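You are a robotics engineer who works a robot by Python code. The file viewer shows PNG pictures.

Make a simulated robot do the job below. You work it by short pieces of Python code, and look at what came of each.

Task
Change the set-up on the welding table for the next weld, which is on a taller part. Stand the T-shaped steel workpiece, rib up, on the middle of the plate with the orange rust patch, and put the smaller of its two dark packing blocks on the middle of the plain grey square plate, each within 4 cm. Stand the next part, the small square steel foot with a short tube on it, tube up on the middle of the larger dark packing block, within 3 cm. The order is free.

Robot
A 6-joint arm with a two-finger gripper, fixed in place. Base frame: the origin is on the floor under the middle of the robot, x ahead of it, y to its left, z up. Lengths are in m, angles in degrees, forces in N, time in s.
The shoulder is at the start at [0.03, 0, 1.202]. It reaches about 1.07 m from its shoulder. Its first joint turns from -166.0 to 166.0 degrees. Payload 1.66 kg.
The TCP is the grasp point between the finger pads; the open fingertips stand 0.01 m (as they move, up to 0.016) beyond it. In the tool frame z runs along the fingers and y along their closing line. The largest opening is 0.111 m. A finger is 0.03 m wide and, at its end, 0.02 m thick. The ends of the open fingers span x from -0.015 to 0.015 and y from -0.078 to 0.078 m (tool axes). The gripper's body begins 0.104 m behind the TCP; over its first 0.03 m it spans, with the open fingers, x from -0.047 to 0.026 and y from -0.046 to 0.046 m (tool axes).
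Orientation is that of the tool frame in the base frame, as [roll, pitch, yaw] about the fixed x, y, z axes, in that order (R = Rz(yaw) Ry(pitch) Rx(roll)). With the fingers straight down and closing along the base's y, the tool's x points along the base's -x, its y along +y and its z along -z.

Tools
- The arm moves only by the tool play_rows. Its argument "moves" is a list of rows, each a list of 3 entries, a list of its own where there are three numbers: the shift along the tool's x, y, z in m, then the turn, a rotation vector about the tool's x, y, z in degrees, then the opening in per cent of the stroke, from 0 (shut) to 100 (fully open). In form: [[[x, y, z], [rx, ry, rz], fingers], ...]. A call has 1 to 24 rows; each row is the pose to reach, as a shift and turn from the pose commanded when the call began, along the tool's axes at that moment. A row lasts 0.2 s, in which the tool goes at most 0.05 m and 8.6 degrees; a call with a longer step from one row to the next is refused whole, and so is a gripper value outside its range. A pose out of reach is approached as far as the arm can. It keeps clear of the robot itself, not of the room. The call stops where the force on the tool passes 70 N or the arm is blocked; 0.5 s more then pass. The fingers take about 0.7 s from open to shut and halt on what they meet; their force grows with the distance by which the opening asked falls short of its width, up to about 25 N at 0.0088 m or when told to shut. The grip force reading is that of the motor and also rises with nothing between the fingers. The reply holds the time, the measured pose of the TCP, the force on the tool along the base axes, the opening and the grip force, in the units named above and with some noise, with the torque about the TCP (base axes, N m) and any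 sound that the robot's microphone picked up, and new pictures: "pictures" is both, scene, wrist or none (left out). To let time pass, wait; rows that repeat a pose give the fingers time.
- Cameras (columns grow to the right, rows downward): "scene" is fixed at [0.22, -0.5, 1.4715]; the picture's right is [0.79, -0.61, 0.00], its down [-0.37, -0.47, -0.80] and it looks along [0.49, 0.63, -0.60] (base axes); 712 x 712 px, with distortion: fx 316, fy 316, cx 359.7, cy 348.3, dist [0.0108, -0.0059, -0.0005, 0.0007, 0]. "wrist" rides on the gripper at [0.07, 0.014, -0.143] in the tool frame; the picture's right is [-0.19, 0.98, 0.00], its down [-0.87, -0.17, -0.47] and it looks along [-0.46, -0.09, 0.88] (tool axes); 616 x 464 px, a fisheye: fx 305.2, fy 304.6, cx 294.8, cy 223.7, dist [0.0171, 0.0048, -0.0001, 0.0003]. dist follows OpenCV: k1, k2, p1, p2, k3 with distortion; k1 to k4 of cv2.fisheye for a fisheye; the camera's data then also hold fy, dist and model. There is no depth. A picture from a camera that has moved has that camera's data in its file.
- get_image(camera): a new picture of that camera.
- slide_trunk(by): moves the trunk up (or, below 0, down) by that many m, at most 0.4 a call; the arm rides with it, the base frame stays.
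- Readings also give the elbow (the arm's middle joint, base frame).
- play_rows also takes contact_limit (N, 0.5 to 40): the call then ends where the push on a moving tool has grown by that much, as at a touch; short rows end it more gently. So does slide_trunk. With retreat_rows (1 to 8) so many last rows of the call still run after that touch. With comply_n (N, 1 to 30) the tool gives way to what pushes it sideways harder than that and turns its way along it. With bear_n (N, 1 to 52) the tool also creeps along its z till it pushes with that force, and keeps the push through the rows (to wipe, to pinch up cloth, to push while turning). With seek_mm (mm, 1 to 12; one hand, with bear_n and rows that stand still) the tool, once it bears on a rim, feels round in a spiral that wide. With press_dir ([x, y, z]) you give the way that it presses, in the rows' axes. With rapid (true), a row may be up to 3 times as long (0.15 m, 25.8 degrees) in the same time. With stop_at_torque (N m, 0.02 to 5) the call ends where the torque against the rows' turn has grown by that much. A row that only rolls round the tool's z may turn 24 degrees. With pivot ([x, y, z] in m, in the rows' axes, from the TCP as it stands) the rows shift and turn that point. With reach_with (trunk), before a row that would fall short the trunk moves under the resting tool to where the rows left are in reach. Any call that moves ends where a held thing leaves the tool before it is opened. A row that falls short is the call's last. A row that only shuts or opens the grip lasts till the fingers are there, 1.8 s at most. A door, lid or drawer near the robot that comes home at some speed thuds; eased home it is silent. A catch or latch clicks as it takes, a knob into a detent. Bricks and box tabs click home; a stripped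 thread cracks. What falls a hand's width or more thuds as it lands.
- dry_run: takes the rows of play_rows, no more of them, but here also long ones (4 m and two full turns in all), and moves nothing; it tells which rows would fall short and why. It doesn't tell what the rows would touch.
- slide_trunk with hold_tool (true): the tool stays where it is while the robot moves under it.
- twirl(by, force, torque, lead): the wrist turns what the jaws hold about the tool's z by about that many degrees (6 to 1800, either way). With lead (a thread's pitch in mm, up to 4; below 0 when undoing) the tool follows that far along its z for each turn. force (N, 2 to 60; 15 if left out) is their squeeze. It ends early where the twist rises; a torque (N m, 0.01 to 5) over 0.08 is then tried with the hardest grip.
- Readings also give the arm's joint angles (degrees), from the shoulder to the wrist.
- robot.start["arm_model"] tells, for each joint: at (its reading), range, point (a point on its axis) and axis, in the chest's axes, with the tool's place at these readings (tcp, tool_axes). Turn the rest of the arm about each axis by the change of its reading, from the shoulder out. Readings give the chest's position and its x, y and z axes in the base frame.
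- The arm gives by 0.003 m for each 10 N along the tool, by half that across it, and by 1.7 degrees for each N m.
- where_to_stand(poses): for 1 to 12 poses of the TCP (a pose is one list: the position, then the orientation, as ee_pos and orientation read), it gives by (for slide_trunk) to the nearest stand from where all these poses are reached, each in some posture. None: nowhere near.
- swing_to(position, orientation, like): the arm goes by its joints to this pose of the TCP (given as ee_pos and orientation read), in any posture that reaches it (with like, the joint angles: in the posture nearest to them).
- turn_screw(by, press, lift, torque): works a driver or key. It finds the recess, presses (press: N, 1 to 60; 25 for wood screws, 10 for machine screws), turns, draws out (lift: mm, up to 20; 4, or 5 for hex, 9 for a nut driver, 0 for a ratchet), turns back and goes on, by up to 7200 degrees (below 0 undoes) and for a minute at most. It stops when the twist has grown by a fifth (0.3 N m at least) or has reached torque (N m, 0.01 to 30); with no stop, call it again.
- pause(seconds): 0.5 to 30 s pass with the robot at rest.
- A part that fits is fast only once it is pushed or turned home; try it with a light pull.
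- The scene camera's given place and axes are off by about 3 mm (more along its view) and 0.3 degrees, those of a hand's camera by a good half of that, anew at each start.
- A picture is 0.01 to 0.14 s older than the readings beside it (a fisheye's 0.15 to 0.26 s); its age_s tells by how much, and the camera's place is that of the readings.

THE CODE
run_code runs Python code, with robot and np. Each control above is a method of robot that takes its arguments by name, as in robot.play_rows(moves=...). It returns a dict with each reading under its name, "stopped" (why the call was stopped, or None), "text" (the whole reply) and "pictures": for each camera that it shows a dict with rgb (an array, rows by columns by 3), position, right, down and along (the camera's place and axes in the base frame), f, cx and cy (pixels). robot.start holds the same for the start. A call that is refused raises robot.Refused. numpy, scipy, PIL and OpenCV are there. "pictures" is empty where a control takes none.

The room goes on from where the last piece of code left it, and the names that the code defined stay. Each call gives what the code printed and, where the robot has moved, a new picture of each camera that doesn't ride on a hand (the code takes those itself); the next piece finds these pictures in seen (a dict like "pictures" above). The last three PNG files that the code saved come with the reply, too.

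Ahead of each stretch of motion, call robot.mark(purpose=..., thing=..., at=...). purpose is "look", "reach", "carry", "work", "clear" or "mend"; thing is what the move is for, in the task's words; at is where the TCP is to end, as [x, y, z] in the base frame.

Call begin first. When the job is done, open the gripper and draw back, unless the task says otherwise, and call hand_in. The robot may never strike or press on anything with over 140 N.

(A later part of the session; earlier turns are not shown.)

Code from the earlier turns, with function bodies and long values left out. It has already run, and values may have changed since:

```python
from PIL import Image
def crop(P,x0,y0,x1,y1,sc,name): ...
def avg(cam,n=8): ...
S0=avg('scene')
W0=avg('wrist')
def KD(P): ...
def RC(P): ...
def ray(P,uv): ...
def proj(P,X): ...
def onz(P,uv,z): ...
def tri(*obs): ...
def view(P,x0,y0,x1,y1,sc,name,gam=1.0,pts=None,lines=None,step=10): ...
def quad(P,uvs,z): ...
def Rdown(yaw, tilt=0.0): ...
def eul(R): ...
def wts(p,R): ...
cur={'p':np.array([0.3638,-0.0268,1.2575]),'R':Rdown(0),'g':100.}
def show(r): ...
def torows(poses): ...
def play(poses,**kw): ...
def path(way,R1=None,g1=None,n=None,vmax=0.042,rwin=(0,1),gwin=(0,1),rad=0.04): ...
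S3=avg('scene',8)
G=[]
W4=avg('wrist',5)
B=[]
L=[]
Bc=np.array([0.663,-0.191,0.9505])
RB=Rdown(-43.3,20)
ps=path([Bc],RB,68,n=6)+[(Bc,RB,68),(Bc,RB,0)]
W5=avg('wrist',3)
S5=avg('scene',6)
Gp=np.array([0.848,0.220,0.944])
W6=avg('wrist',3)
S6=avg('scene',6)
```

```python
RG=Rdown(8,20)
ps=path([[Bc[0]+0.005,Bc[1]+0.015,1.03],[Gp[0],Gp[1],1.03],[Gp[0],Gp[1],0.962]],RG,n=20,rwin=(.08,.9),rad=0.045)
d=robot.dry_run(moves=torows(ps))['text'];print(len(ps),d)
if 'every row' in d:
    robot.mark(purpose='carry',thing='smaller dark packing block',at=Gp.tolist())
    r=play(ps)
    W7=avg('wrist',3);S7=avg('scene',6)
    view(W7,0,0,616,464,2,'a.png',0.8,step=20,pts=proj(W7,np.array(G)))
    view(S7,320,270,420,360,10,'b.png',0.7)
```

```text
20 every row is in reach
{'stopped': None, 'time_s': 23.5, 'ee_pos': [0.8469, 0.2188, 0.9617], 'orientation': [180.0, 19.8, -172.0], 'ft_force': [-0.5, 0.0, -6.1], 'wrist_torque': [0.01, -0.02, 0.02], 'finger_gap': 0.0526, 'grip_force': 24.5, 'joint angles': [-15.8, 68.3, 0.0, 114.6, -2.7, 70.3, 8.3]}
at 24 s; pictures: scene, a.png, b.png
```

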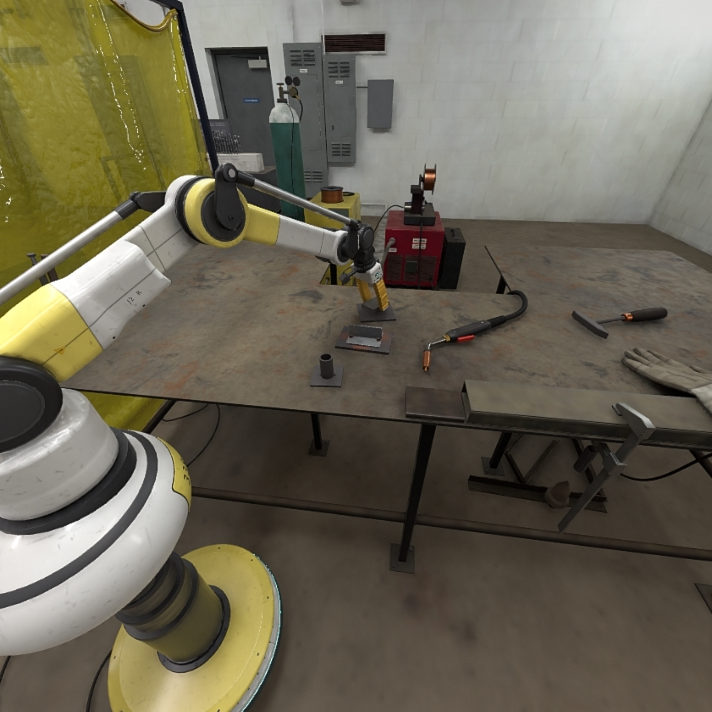

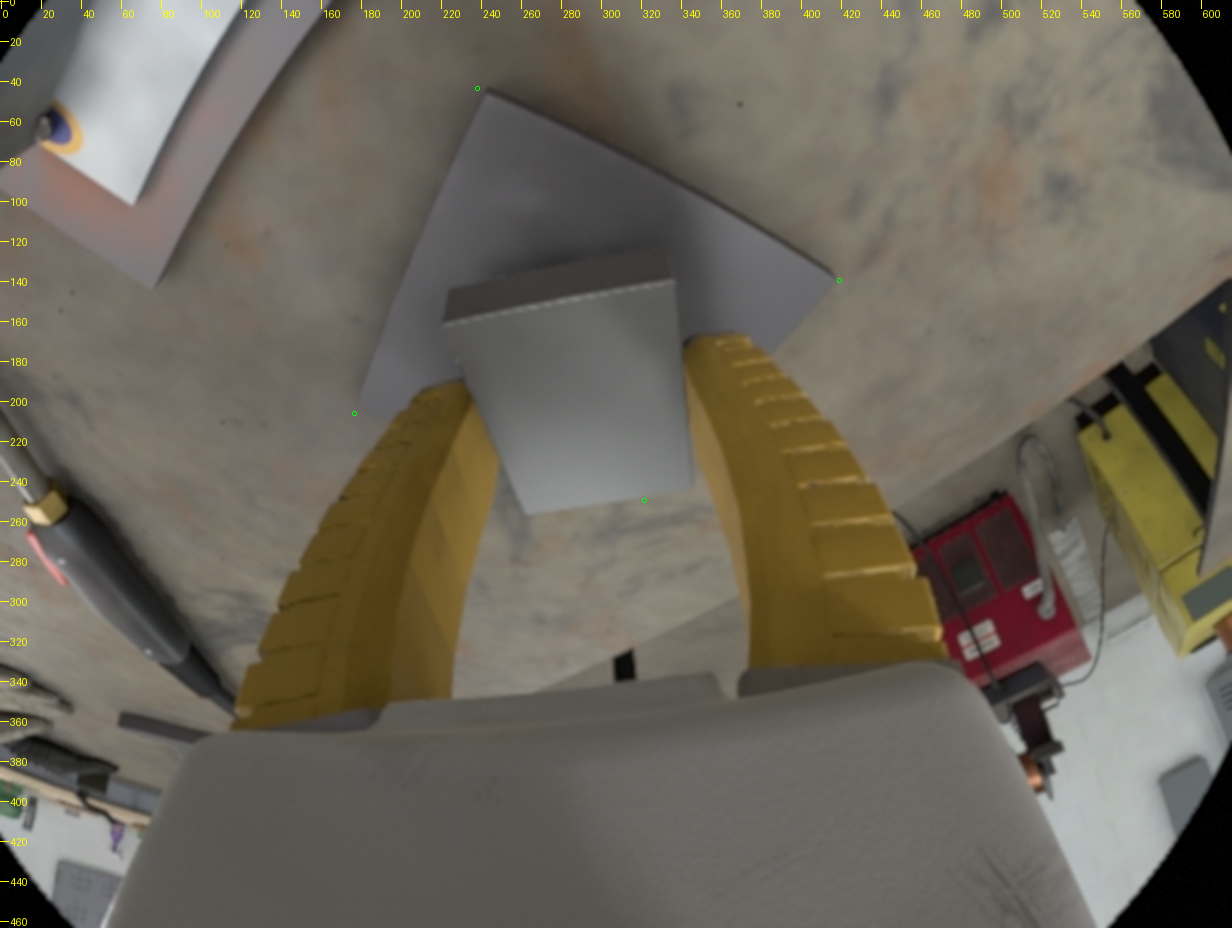

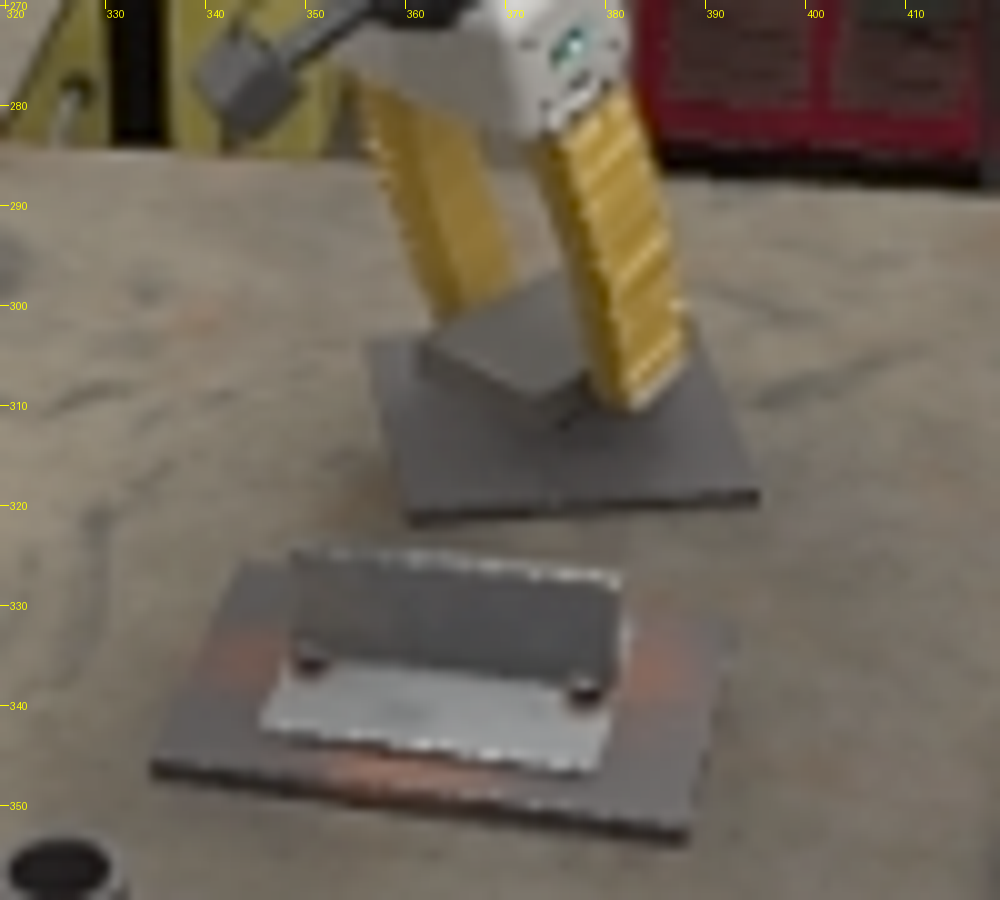

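```python
Gp=np.array([0.849,0.2215,0.942])
robot.mark(purpose='carry',thing='smaller dark packing block',at=Gp.tolist())
zs=[0.957,0.952,0.948]+list(np.arange(0.946,0.928,-0.002))
ps=[(np.array([Gp[0],Gp[1],z]),cur['R'],0) for z in zs]
print(robot.dry_run(moves=torows(ps))['text'])
r=play(ps,contact_limit=4)
view(S7,395,372,475,428,14,'a.png',0.55)
print('tube',tri((S0,(325.5,356.4)),(W0,(358.8,223.2))))
for z in (0.920,0.922,0.924): quad(S0,[(309.7,384.3),(340.5,385.1),(343.2,365.2),(314,364.6)],z)
for z in (0.975,0.98,0.984): print(onz(S0,(325.5,356.4),z),np.linalg.norm(onz(S0,(318.7,357),z)-onz(S0,(332.2,356),z)))
```

```text
every row is in reach
{'stopped': "stopped in row 8: the force on the tool changed by as much as was asked; the commanded pose now lies on the row's line, as far along as the tool got", 'time_s': 25.6, 'ee_pos': [0.8485, 0.2211, 0.9435], 'orientation': [-180.0, 19.9, -172.0], 'ft_force': [-0.6, 0.9, -6.1], 'wrist_torque': [0.0, -0.01, 0.02], 'finger_gap': 0.0526, 'grip_force': 25.2, 'joint angles': [-15.8, 70.2, 0.0, 115.9, -2.8, 70.2, 8.3]}
tube (array([0.5322, 0.0414, 0.9841]), [0.0019, 0.0019])
[[ 0.4816  0.0418  0.92  ]
 [ 0.5415 -0.0086  0.92  ]
 [ 0.5926  0.0513  0.92  ]
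 [ 0.5312  0.1024  0.92  ]] 
 ctr [0.5367 0.0467 0.92  ] len [0.0783 0.0787 0.08   0.0783] ang [ -40.0865   49.4868  140.2321 -129.273 ]
[[ 0.4807  0.0399  0.922 ]
 [ 0.5404 -0.0104  0.922 ]
 [ 0.5913  0.0493  0.922 ]
 [ 0.53    0.1002  0.922 ]] 
 ctr [0.5356 0.0447 0.922 ] len [0.078  0.0784 0.0797 0.078 ] ang [ -40.0865   49.4868  140.2321 -129.273 ]
[[ 0.4797  0.0379  0.924 ]
 [ 0.5392 -0.0121  0.924 ]
 [ 0.5899  0.0473  0.924 ]
 [ 0.5289  0.098   0.924 ]] 
 ctr [0.5344 0.0428 0.924 ] len [0.0777 0.0781 0.0794 0.0777] ang [ -40.0865   49.4868  140.2321 -129.273 ]
[0.5403 0.0525 0.975 ] 0.03422696824152084
[0.5371 0.0469 0.98  ] 0.03388228578188827
[0.5345 0.0424 0.984 ] 0.033606539814182164
at 26 s; pictures: scene, a.png
```

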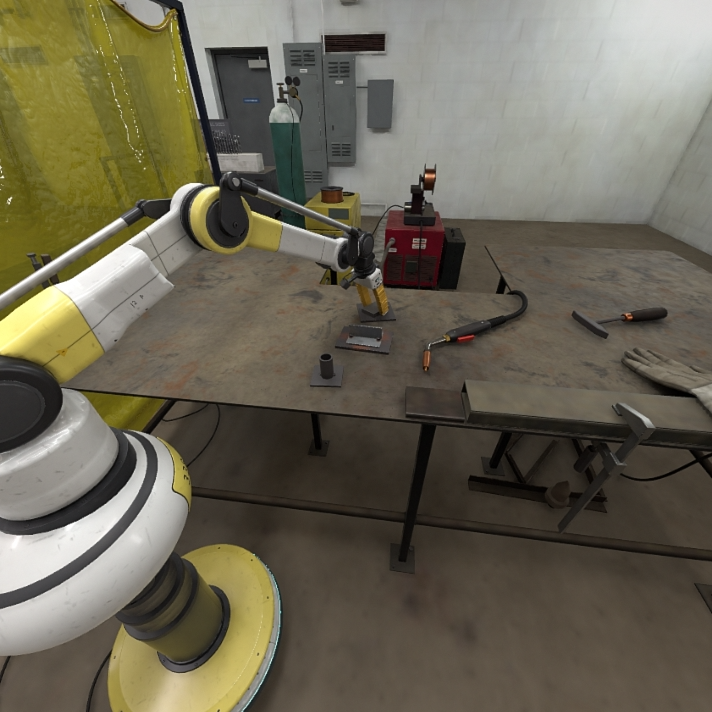

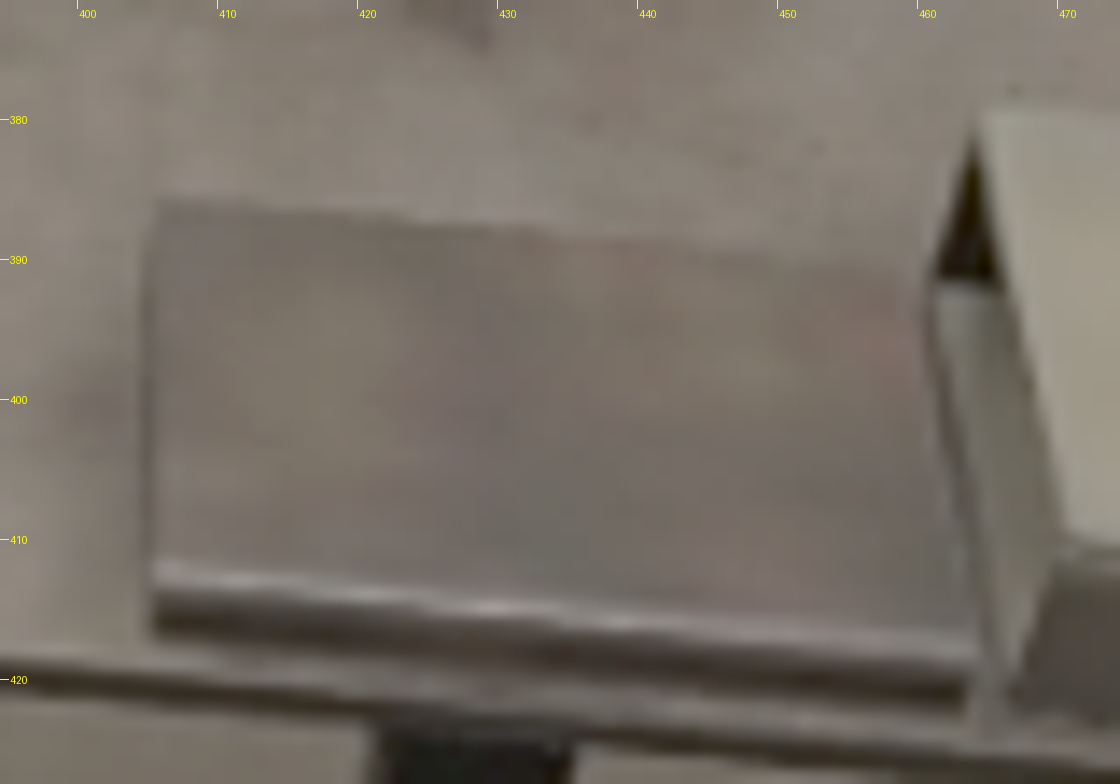

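```python
p=cur['p']+np.array([0,0,-0.0012])
robot.mark(purpose='clear',thing='smaller dark packing block',at=p.tolist())
r=play([(p,cur['R'],0),(p,cur['R'],72)])
Fc=np.array([0.536,0.0455,0.958]);RF=Rdown(0)
robot.mark(purpose='reach',thing='small square steel foot with a short tube',at=Fc.tolist())
ps=path([[p[0]-0.01,p[1]-0.002,1.05],[Fc[0],Fc[1],1.06],[Fc[0],Fc[1],1.025]],RF,62,n=14,rwin=(.2,.92),gwin=(.3,.8),rad=0.04)
d=robot.dry_run(moves=torows(ps))['text'];print(len(ps),d)
if 'every row' in d:
    r=play(ps)
    W8=avg('wrist',5);S8=avg('scene',6)
    view(W8,0,0,616,464,2,'a.png',0.8,step=20)
    view(W8,200,70,380,260,6,'b.png',0.7)
    view(S8,290,280,420,400,8,'c.png',0.7)
```

```text
{'stopped': None, 'time_s': 26.6, 'ee_pos': [0.8495, 0.2213, 0.9426], 'orientation': [-180.0, 19.9, -172.0], 'ft_force': [-0.5, 0.8, 0.4], 'wrist_torque': [-0.01, 0.01, 0.0], 'finger_gap': 0.0808, 'grip_force': 0.9, 'joint angles': [-15.9, 70.4, 0.0, 115.9, -2.8, 70.2, 8.3]}
15 every row is in reach
{'stopped': None, 'time_s': 30.0, 'ee_pos': [0.537, 0.0437, 1.0246], 'orientation': [180.0, 0.2, 179.9], 'ft_force': [-0.1, 0.0, -0.5], 'wrist_torque': [-0.01, 0.02, -0.03], 'finger_gap': 0.0688, 'grip_force': 0.8, 'joint angles': [-5.0, 28.3, 0.0, 138.3, 0.0, 89.8, 5.2]}
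at 30 s; pictures: scene, a.png, b.png, c.png
```

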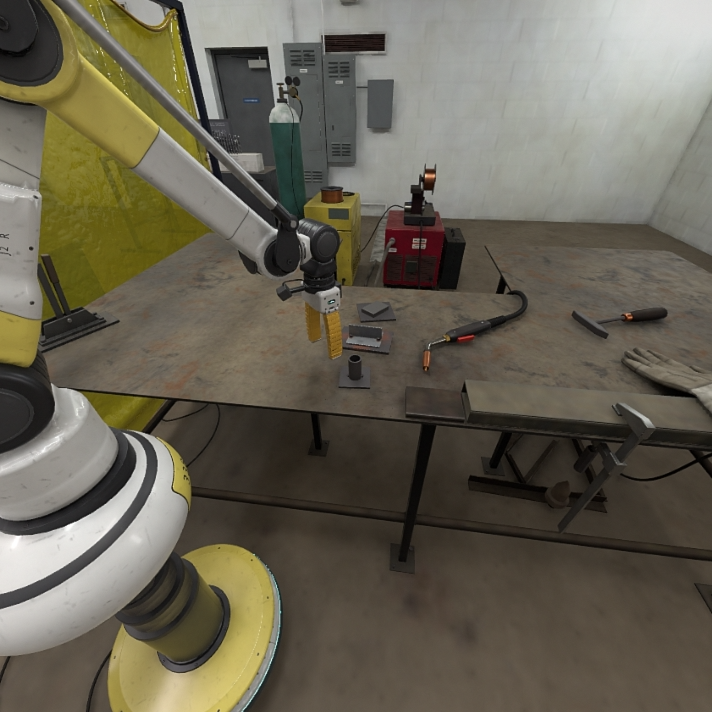

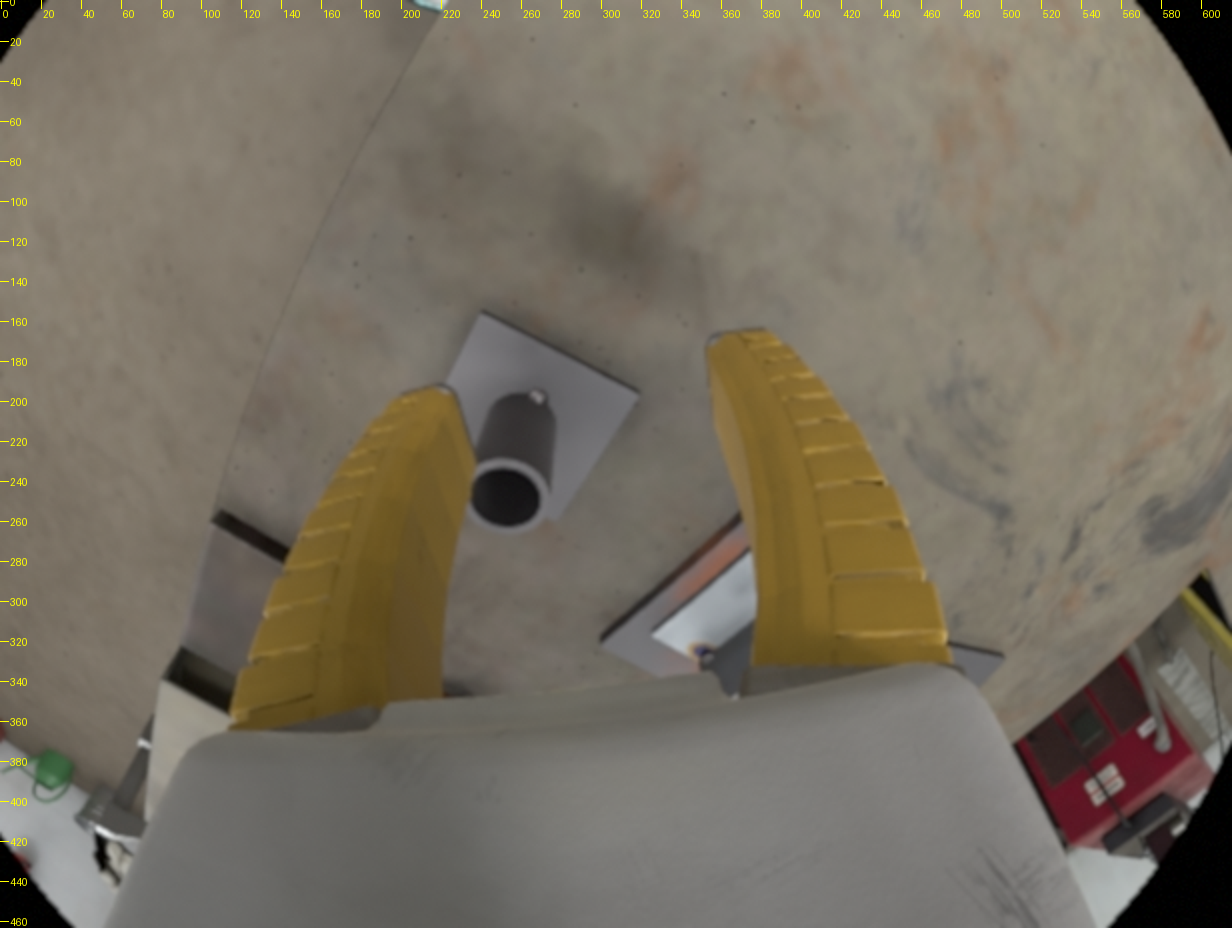

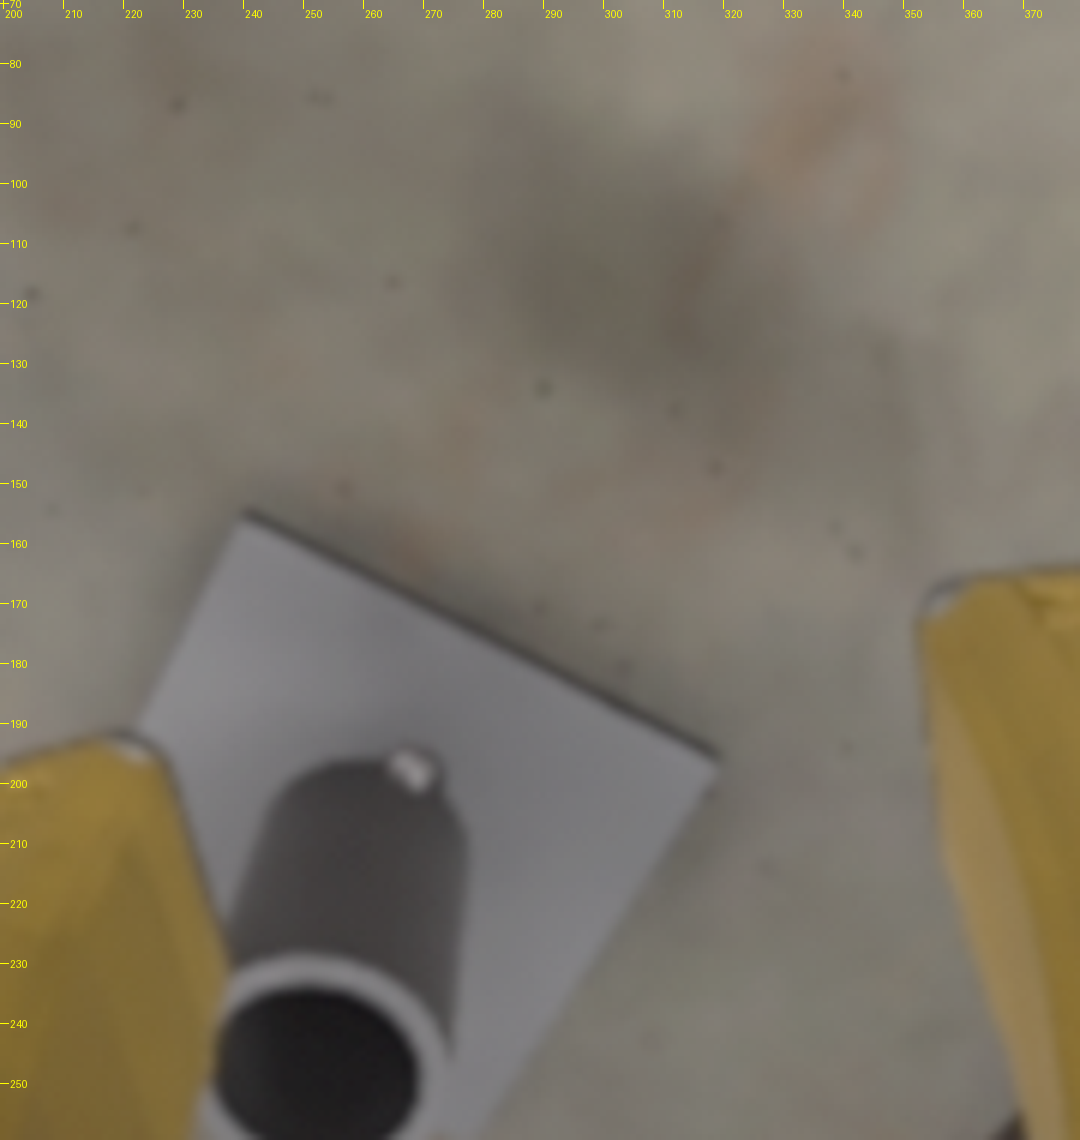

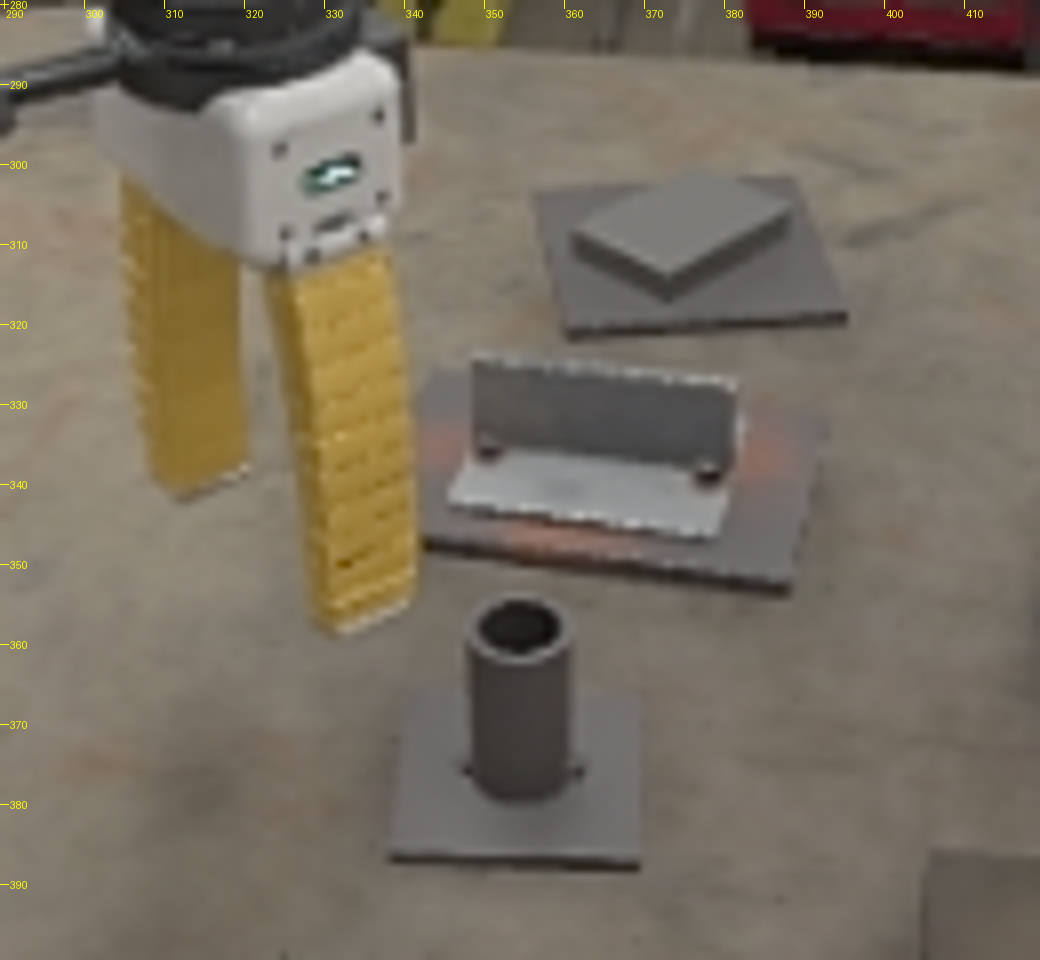

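```python
print(r['text'])
W9=avg('wrist',5);S9=avg('scene',6)
print('diff',np.abs(W9['rgb'][150:270,220:330].astype(float)-W8['rgb'][150:270,220:330]).mean(),np.abs(S9['rgb'][350:392,335:375].astype(float)-S8['rgb'][350:392,335:375]).mean())
view(W9,205,140,335,280,8,'a.png',0.7)
view(S9,325,345,385,395,16,'b.png',0.7)
dd=np.abs(S9['rgb'].astype(float)-S0['rgb']).max(2)
Image.fromarray(np.clip(dd*5,0,255).astype(np.uint8)).save('c.png')
print('tube',tri((S9,(354.3,357.9)),(W9,(252.4,247.6))))
print(tri((S9,(337.9,386)),(W9,(239.7,156))),tri((S9,(340.5,366)),(W9,(319.3,197))))
q=quad(S9,[(337.9,386),(369.5,387),(370,366.8),(340.5,366)],0.922)
```

```text
time_s: 30.0
ee_pos: [0.537, 0.0437, 1.0246]
orientation: [180.0, 0.2, 179.9]
ft_force: [-0.1, 0.0, -0.5]
wrist_torque: [-0.01, 0.02, -0.03]
finger_gap: 0.0688
grip_force: 0.8
joint angles: [-5.0, 28.3, 0.0, 138.3, 0.0, 89.8, 5.2]
elbow: [0.2037, 0.0166, 1.5317]
joints allow a turn about the tool's z of: [160.0, -170.0]
trunk travel left (down, up): [-0.2, 0.39]
chest position: [0.0005, -0.0003, 1.2023]
chest axes: [[1.0, 0.0, -0.0001], [0.0, 1.0, -0.0001], [0.0001, 0.0001, 1.0]]
diff 0.6220454545454546 0.35535714285714287
tube (array([0.5893, 0.0031, 0.9717]), [0.0061, 0.0061])
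(array([ 0.5313, -0.0014,  0.9136]), [0.0063, 0.0063]) (array([0.5835, 0.0601, 0.9118]), [0.0059, 0.0059])
[[ 0.5333 -0.009   0.922 ]
 [ 0.5936 -0.0606  0.922 ]
 [ 0.6444 -0.0007  0.922 ]
 [ 0.5835  0.051   0.922 ]] 
 ctr [ 0.5887 -0.0048  0.922 ] len [0.0793 0.0785 0.0799 0.0783] ang [ -40.5341   49.6468  139.656  -129.9281]
at 30 s; pictures: a.png, b.png, c.png
```

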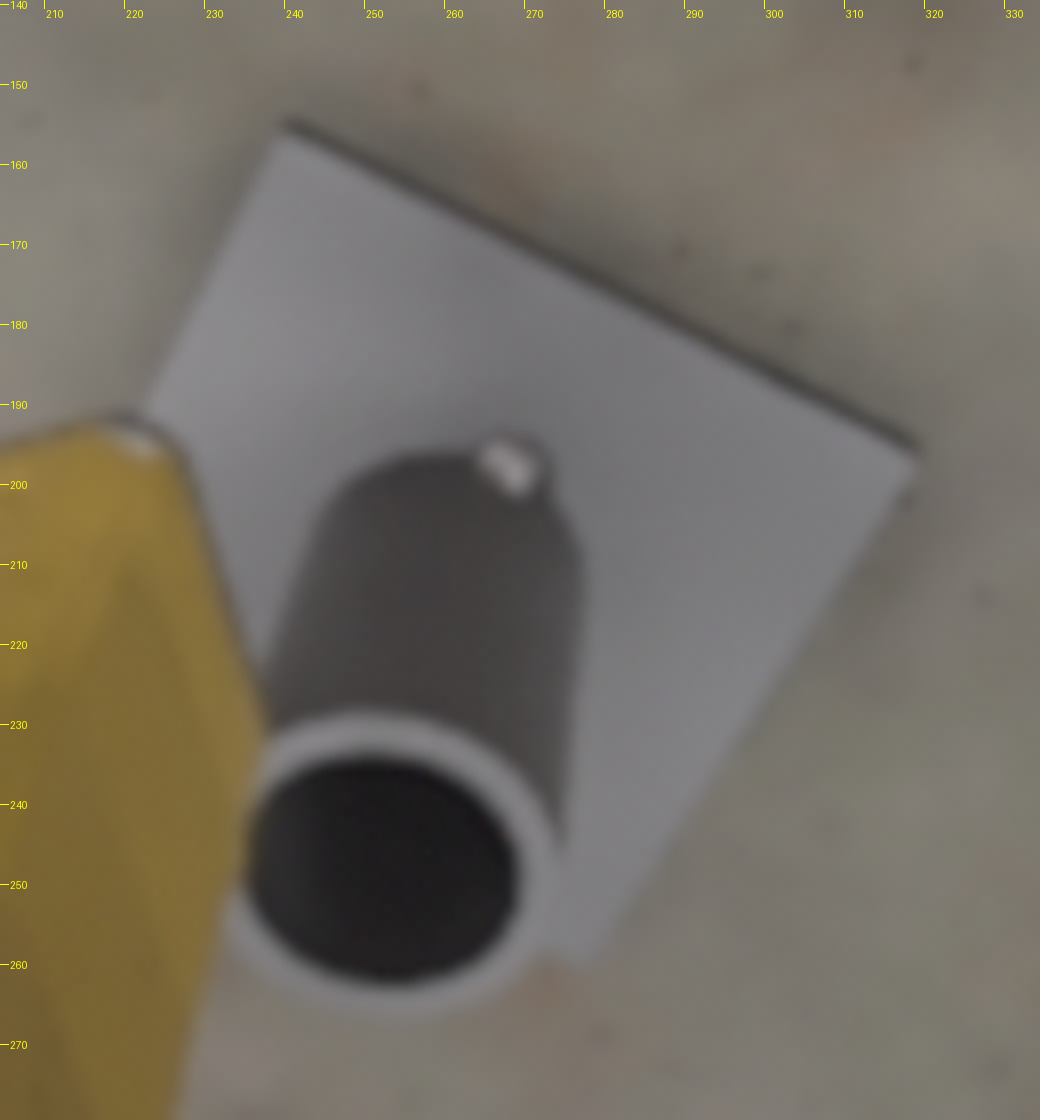

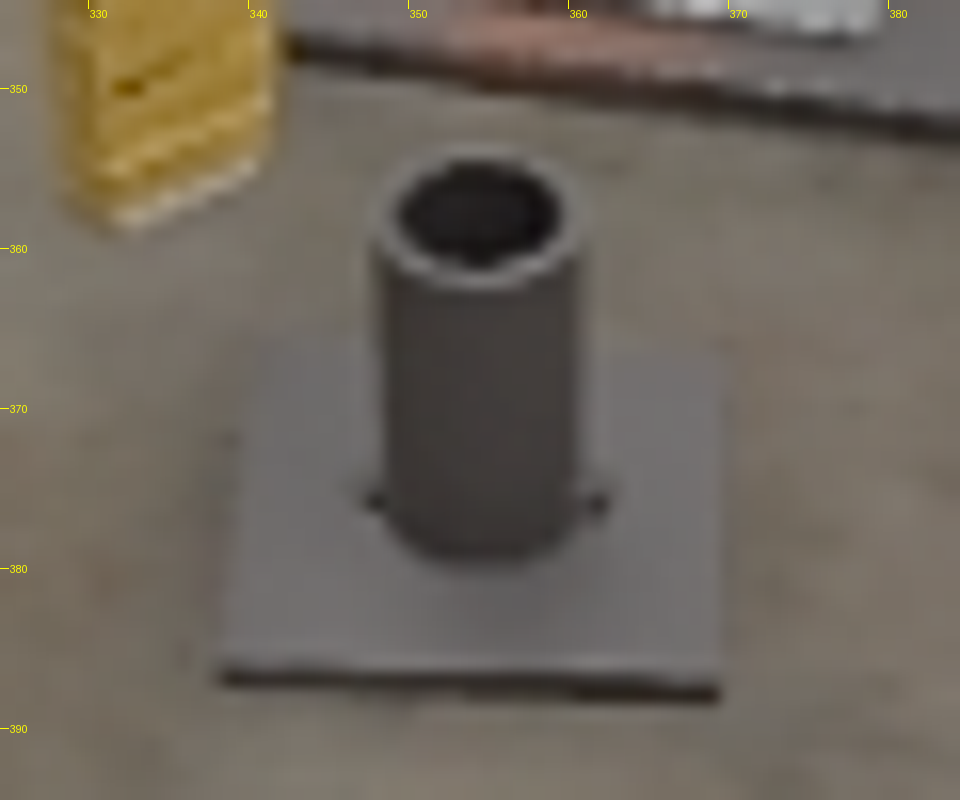

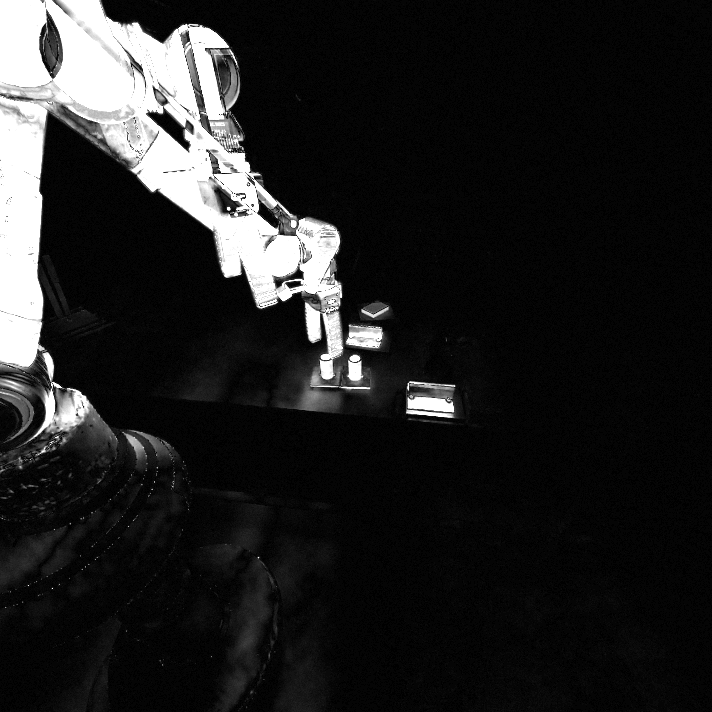

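```python
r=robot.pause(seconds=0.5);print(r['text'])
W9=avg('wrist',5);S9=avg('scene',6)
view(W9,180,140,335,300,7,'a.png',0.7)
view(S9,325,345,395,395,15,'b.png',0.7)
```

```text
time_s: 30.5
ee_pos: [0.5371, 0.0437, 1.0248]
orientation: [180.0, 0.1, 179.9]
ft_force: [-0.5, 0.5, 0.8]
mean force: [-0.15, -0.24, -0.11]
wrist_torque: [0.0, -0.02, -0.04]
finger_gap: 0.0688
grip_force: 1.1
joint angles: [-5.0, 28.3, 0.0, 138.3, 0.0, 89.9, 5.2]
elbow: [0.2037, 0.0166, 1.5317]
trunk travel left (down, up): [-0.2, 0.39]
chest position: [0.0004, -0.0004, 1.2023]
chest axes: [[1.0, 0.0, 0.0], [0.0, 1.0, 0.0], [0.0, 0.0, 1.0]]
at 31 s; pictures: scene, a.png, b.png
```

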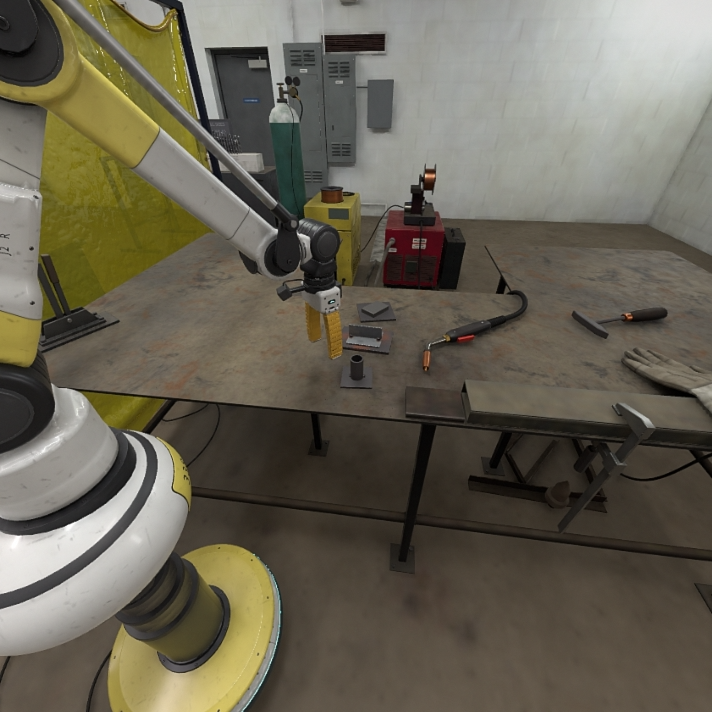

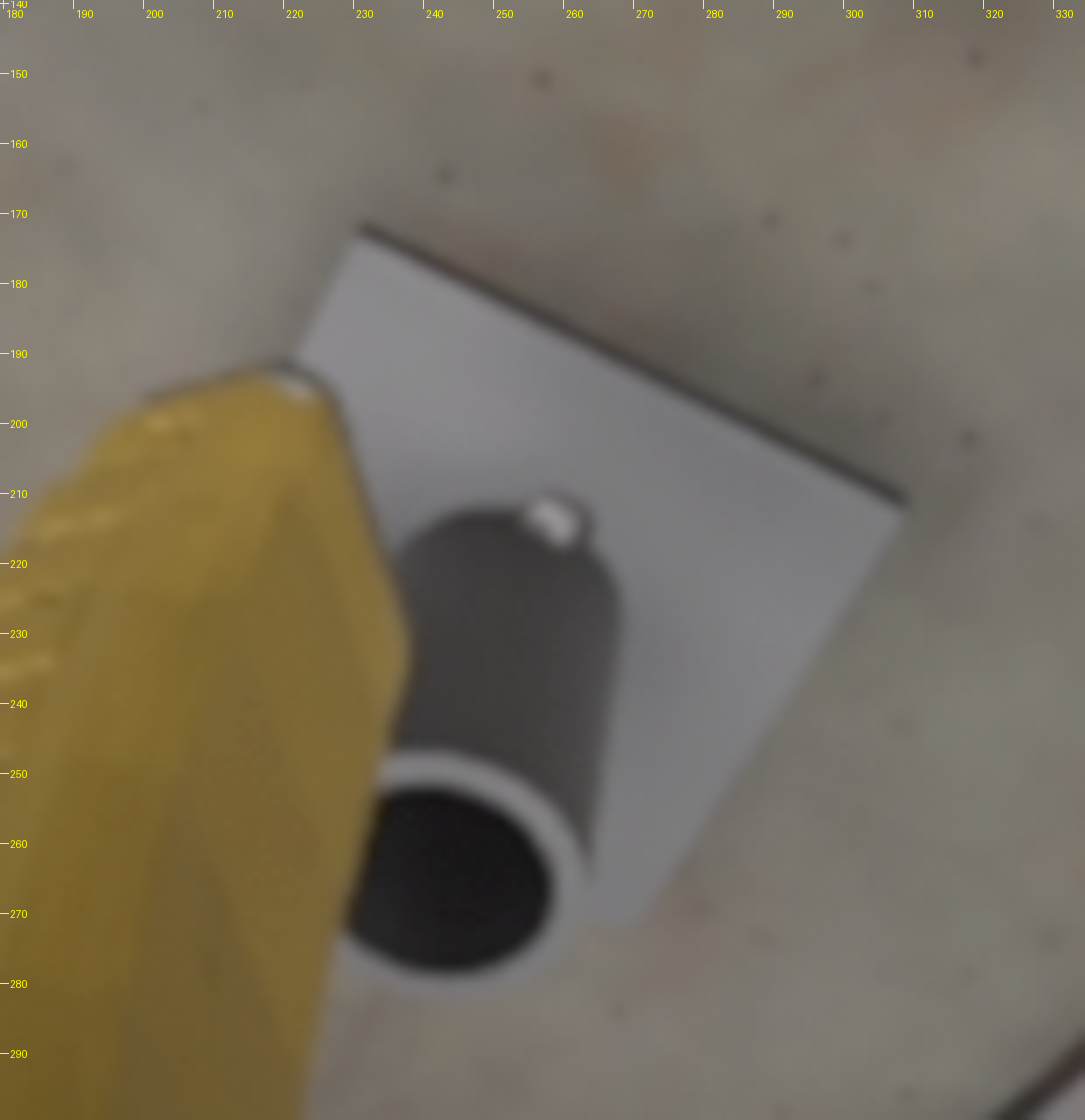

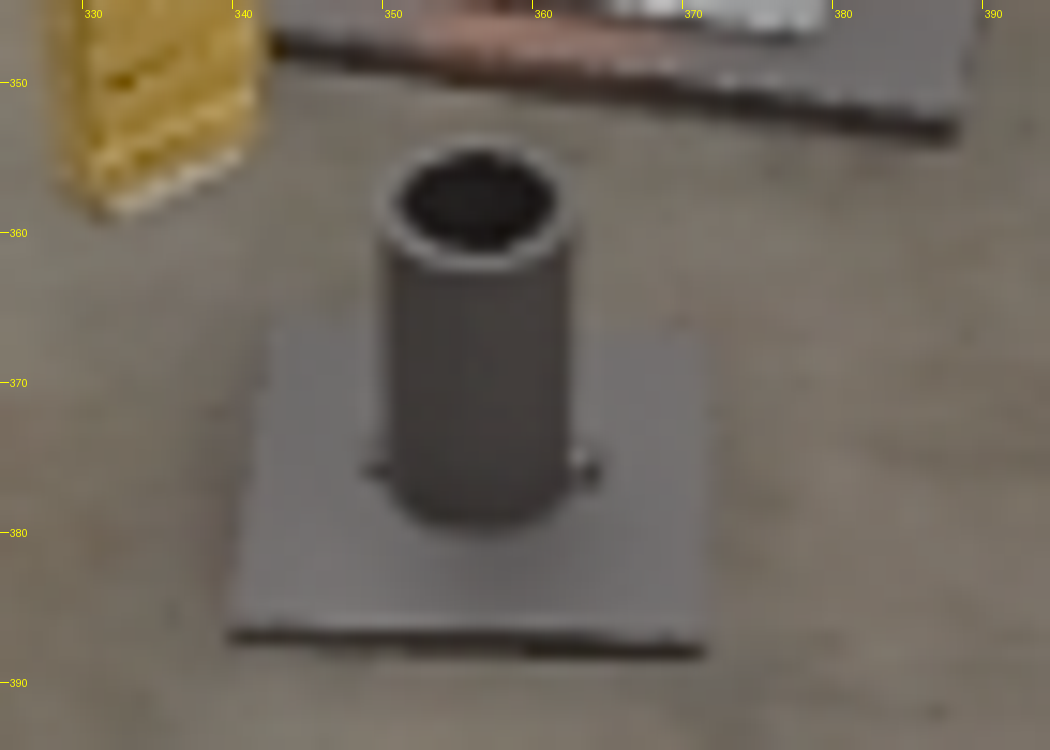

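```python
print('tube',tri((S9,(356.4,358)),(W9,(241.8,265.3))))
print(tri((S9,(339.8,386.1)),(W9,(230.4,173))),tri((S9,(342.6,366)),(W9,(309.3,212.3))),tri((S9,(371.9,366.8)),(W9,(269.5,273.5))))
q=quad(S9,[(339.8,386.1),(371.6,387.1),(371.9,366.8),(342.6,366)],0.922)
print(onz(W9,(241.8,265.3),0.981))
```

```text
tube (array([ 0.5935, -0.006 ,  0.9792]), [0.0013, 0.0013])
(array([ 0.5374, -0.0101,  0.9195]), [0.0009, 0.0009]) (array([0.5883, 0.0497, 0.9194]), [0.0012, 0.0012]) (array([ 0.6493, -0.0018,  0.919 ]), [0.0012, 0.0012])
[[ 0.5369 -0.0123  0.922 ]
 [ 0.5975 -0.0641  0.922 ]
 [ 0.6485 -0.0039  0.922 ]
 [ 0.588   0.0475  0.922 ]] 
 ctr [ 0.5927 -0.0082  0.922 ] len [0.0798 0.0789 0.0793 0.0787] ang [ -40.5165   49.7381  139.6391 -130.5749]
[ 0.5906 -0.005   0.981 ]
at 31 s; pictures: none, as the robot has not moved
```

```python
Fc=np.array([0.593,-0.0062,0.956])
robot.mark(purpose='reach',thing='small square steel foot with a short tube',at=Fc.tolist())
r=play(path([[Fc[0],Fc[1],1.022],Fc],RF,62,n=8,rad=0.025))
W10=avg('wrist',3);S10=avg('scene',4)
view(W10,0,0,616,464,2,'a.png',0.8,step=20,pts=proj(W10,[[Fc[0],Fc[1],0.98]]))
view(S10,315,320,405,400,10,'b.png',0.7)
```

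```text
{'stopped': None, 'time_s': 32.5, 'ee_pos': [0.5938, -0.0077, 0.9544], 'orientation': [180.0, 0.2, 179.9], 'ft_force': [-0.5, 0.5, -0.5], 'wrist_torque': [0.01, -0.02, -0.03], 'finger_gap': 0.0688, 'grip_force': 0.9, 'joint angles': [0.7, 42.4, 0.0, 142.5, 0.0, 89.8, -0.6]}
at 33 s; pictures: scene, a.png, b.png
```

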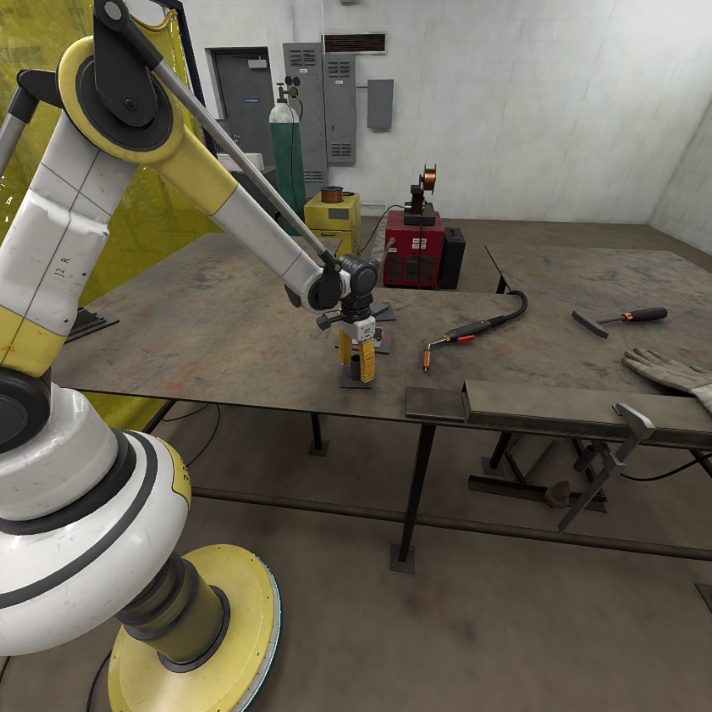

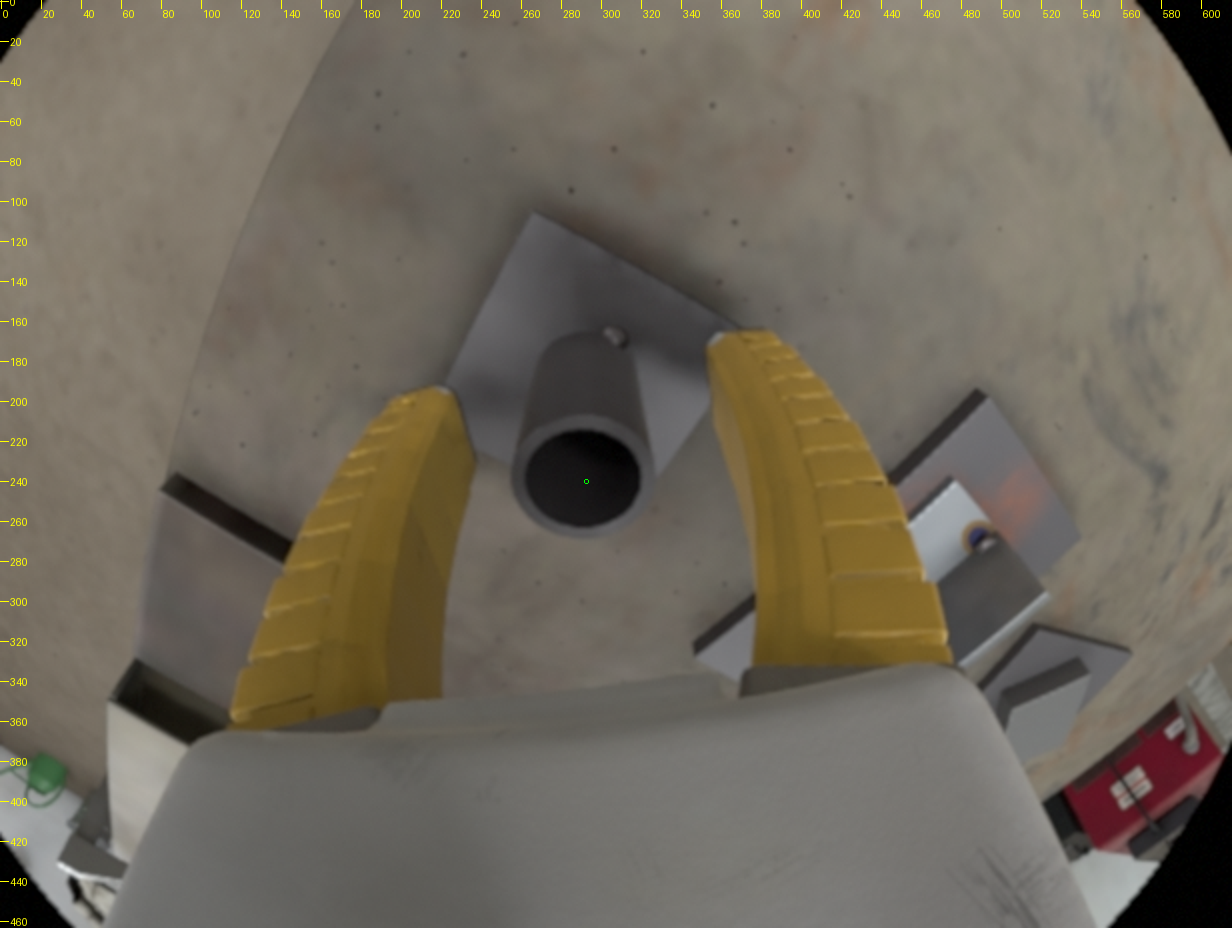

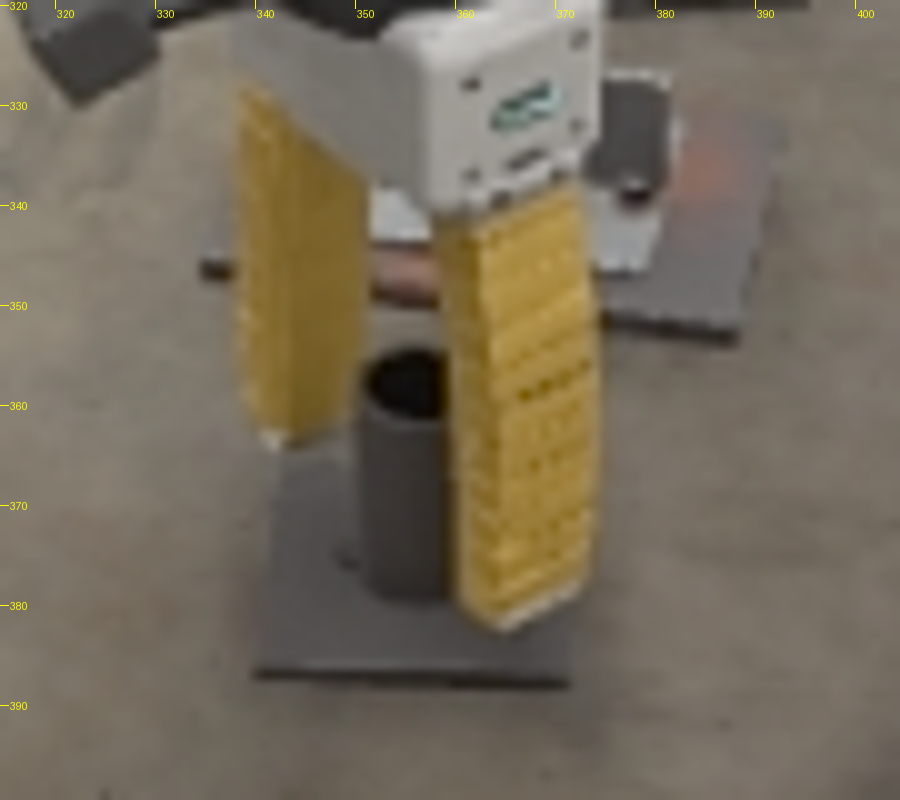

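```python
r=play([(Fc,RF,0)])
if 0.027<r['finger_gap']<0.037:
    Lp=np.array([0.6745,-0.1945,0.969])
    robot.mark(purpose='carry',thing='small square steel foot with a short tube',at=Lp.tolist())
    ps=path([[Fc[0],Fc[1],1.02],[Lp[0],Lp[1],1.02],[Lp[0],Lp[1],0.988]],Rdown(-4.3),0,n=13,rwin=(.15,.85),rad=0.035)
    r=play(ps)
W11=avg('wrist',3);S11=avg('scene',4)
view(W11,0,0,616,464,2,'a.png',0.7,step=20,pts=proj(W11,np.array(L)))
view(S11,390,345,480,430,10,'b.png',0.6,pts=proj(S11,np.array(L)))
```

```text
{'stopped': None, 'time_s': 34.4, 'ee_pos': [0.5944, -0.0072, 0.955], 'orientation': [180.0, 0.3, 179.8], 'ft_force': [1.4, 1.0, 3.5], 'wrist_torque': [0.0, -0.01, -0.01], 'finger_gap': 0.0262, 'grip_force': 26.9, 'joint angles': [0.7, 42.2, 0.0, 142.4, 0.0, 89.7, -0.5]}
at 34 s; pictures: scene, a.png, b.png
```

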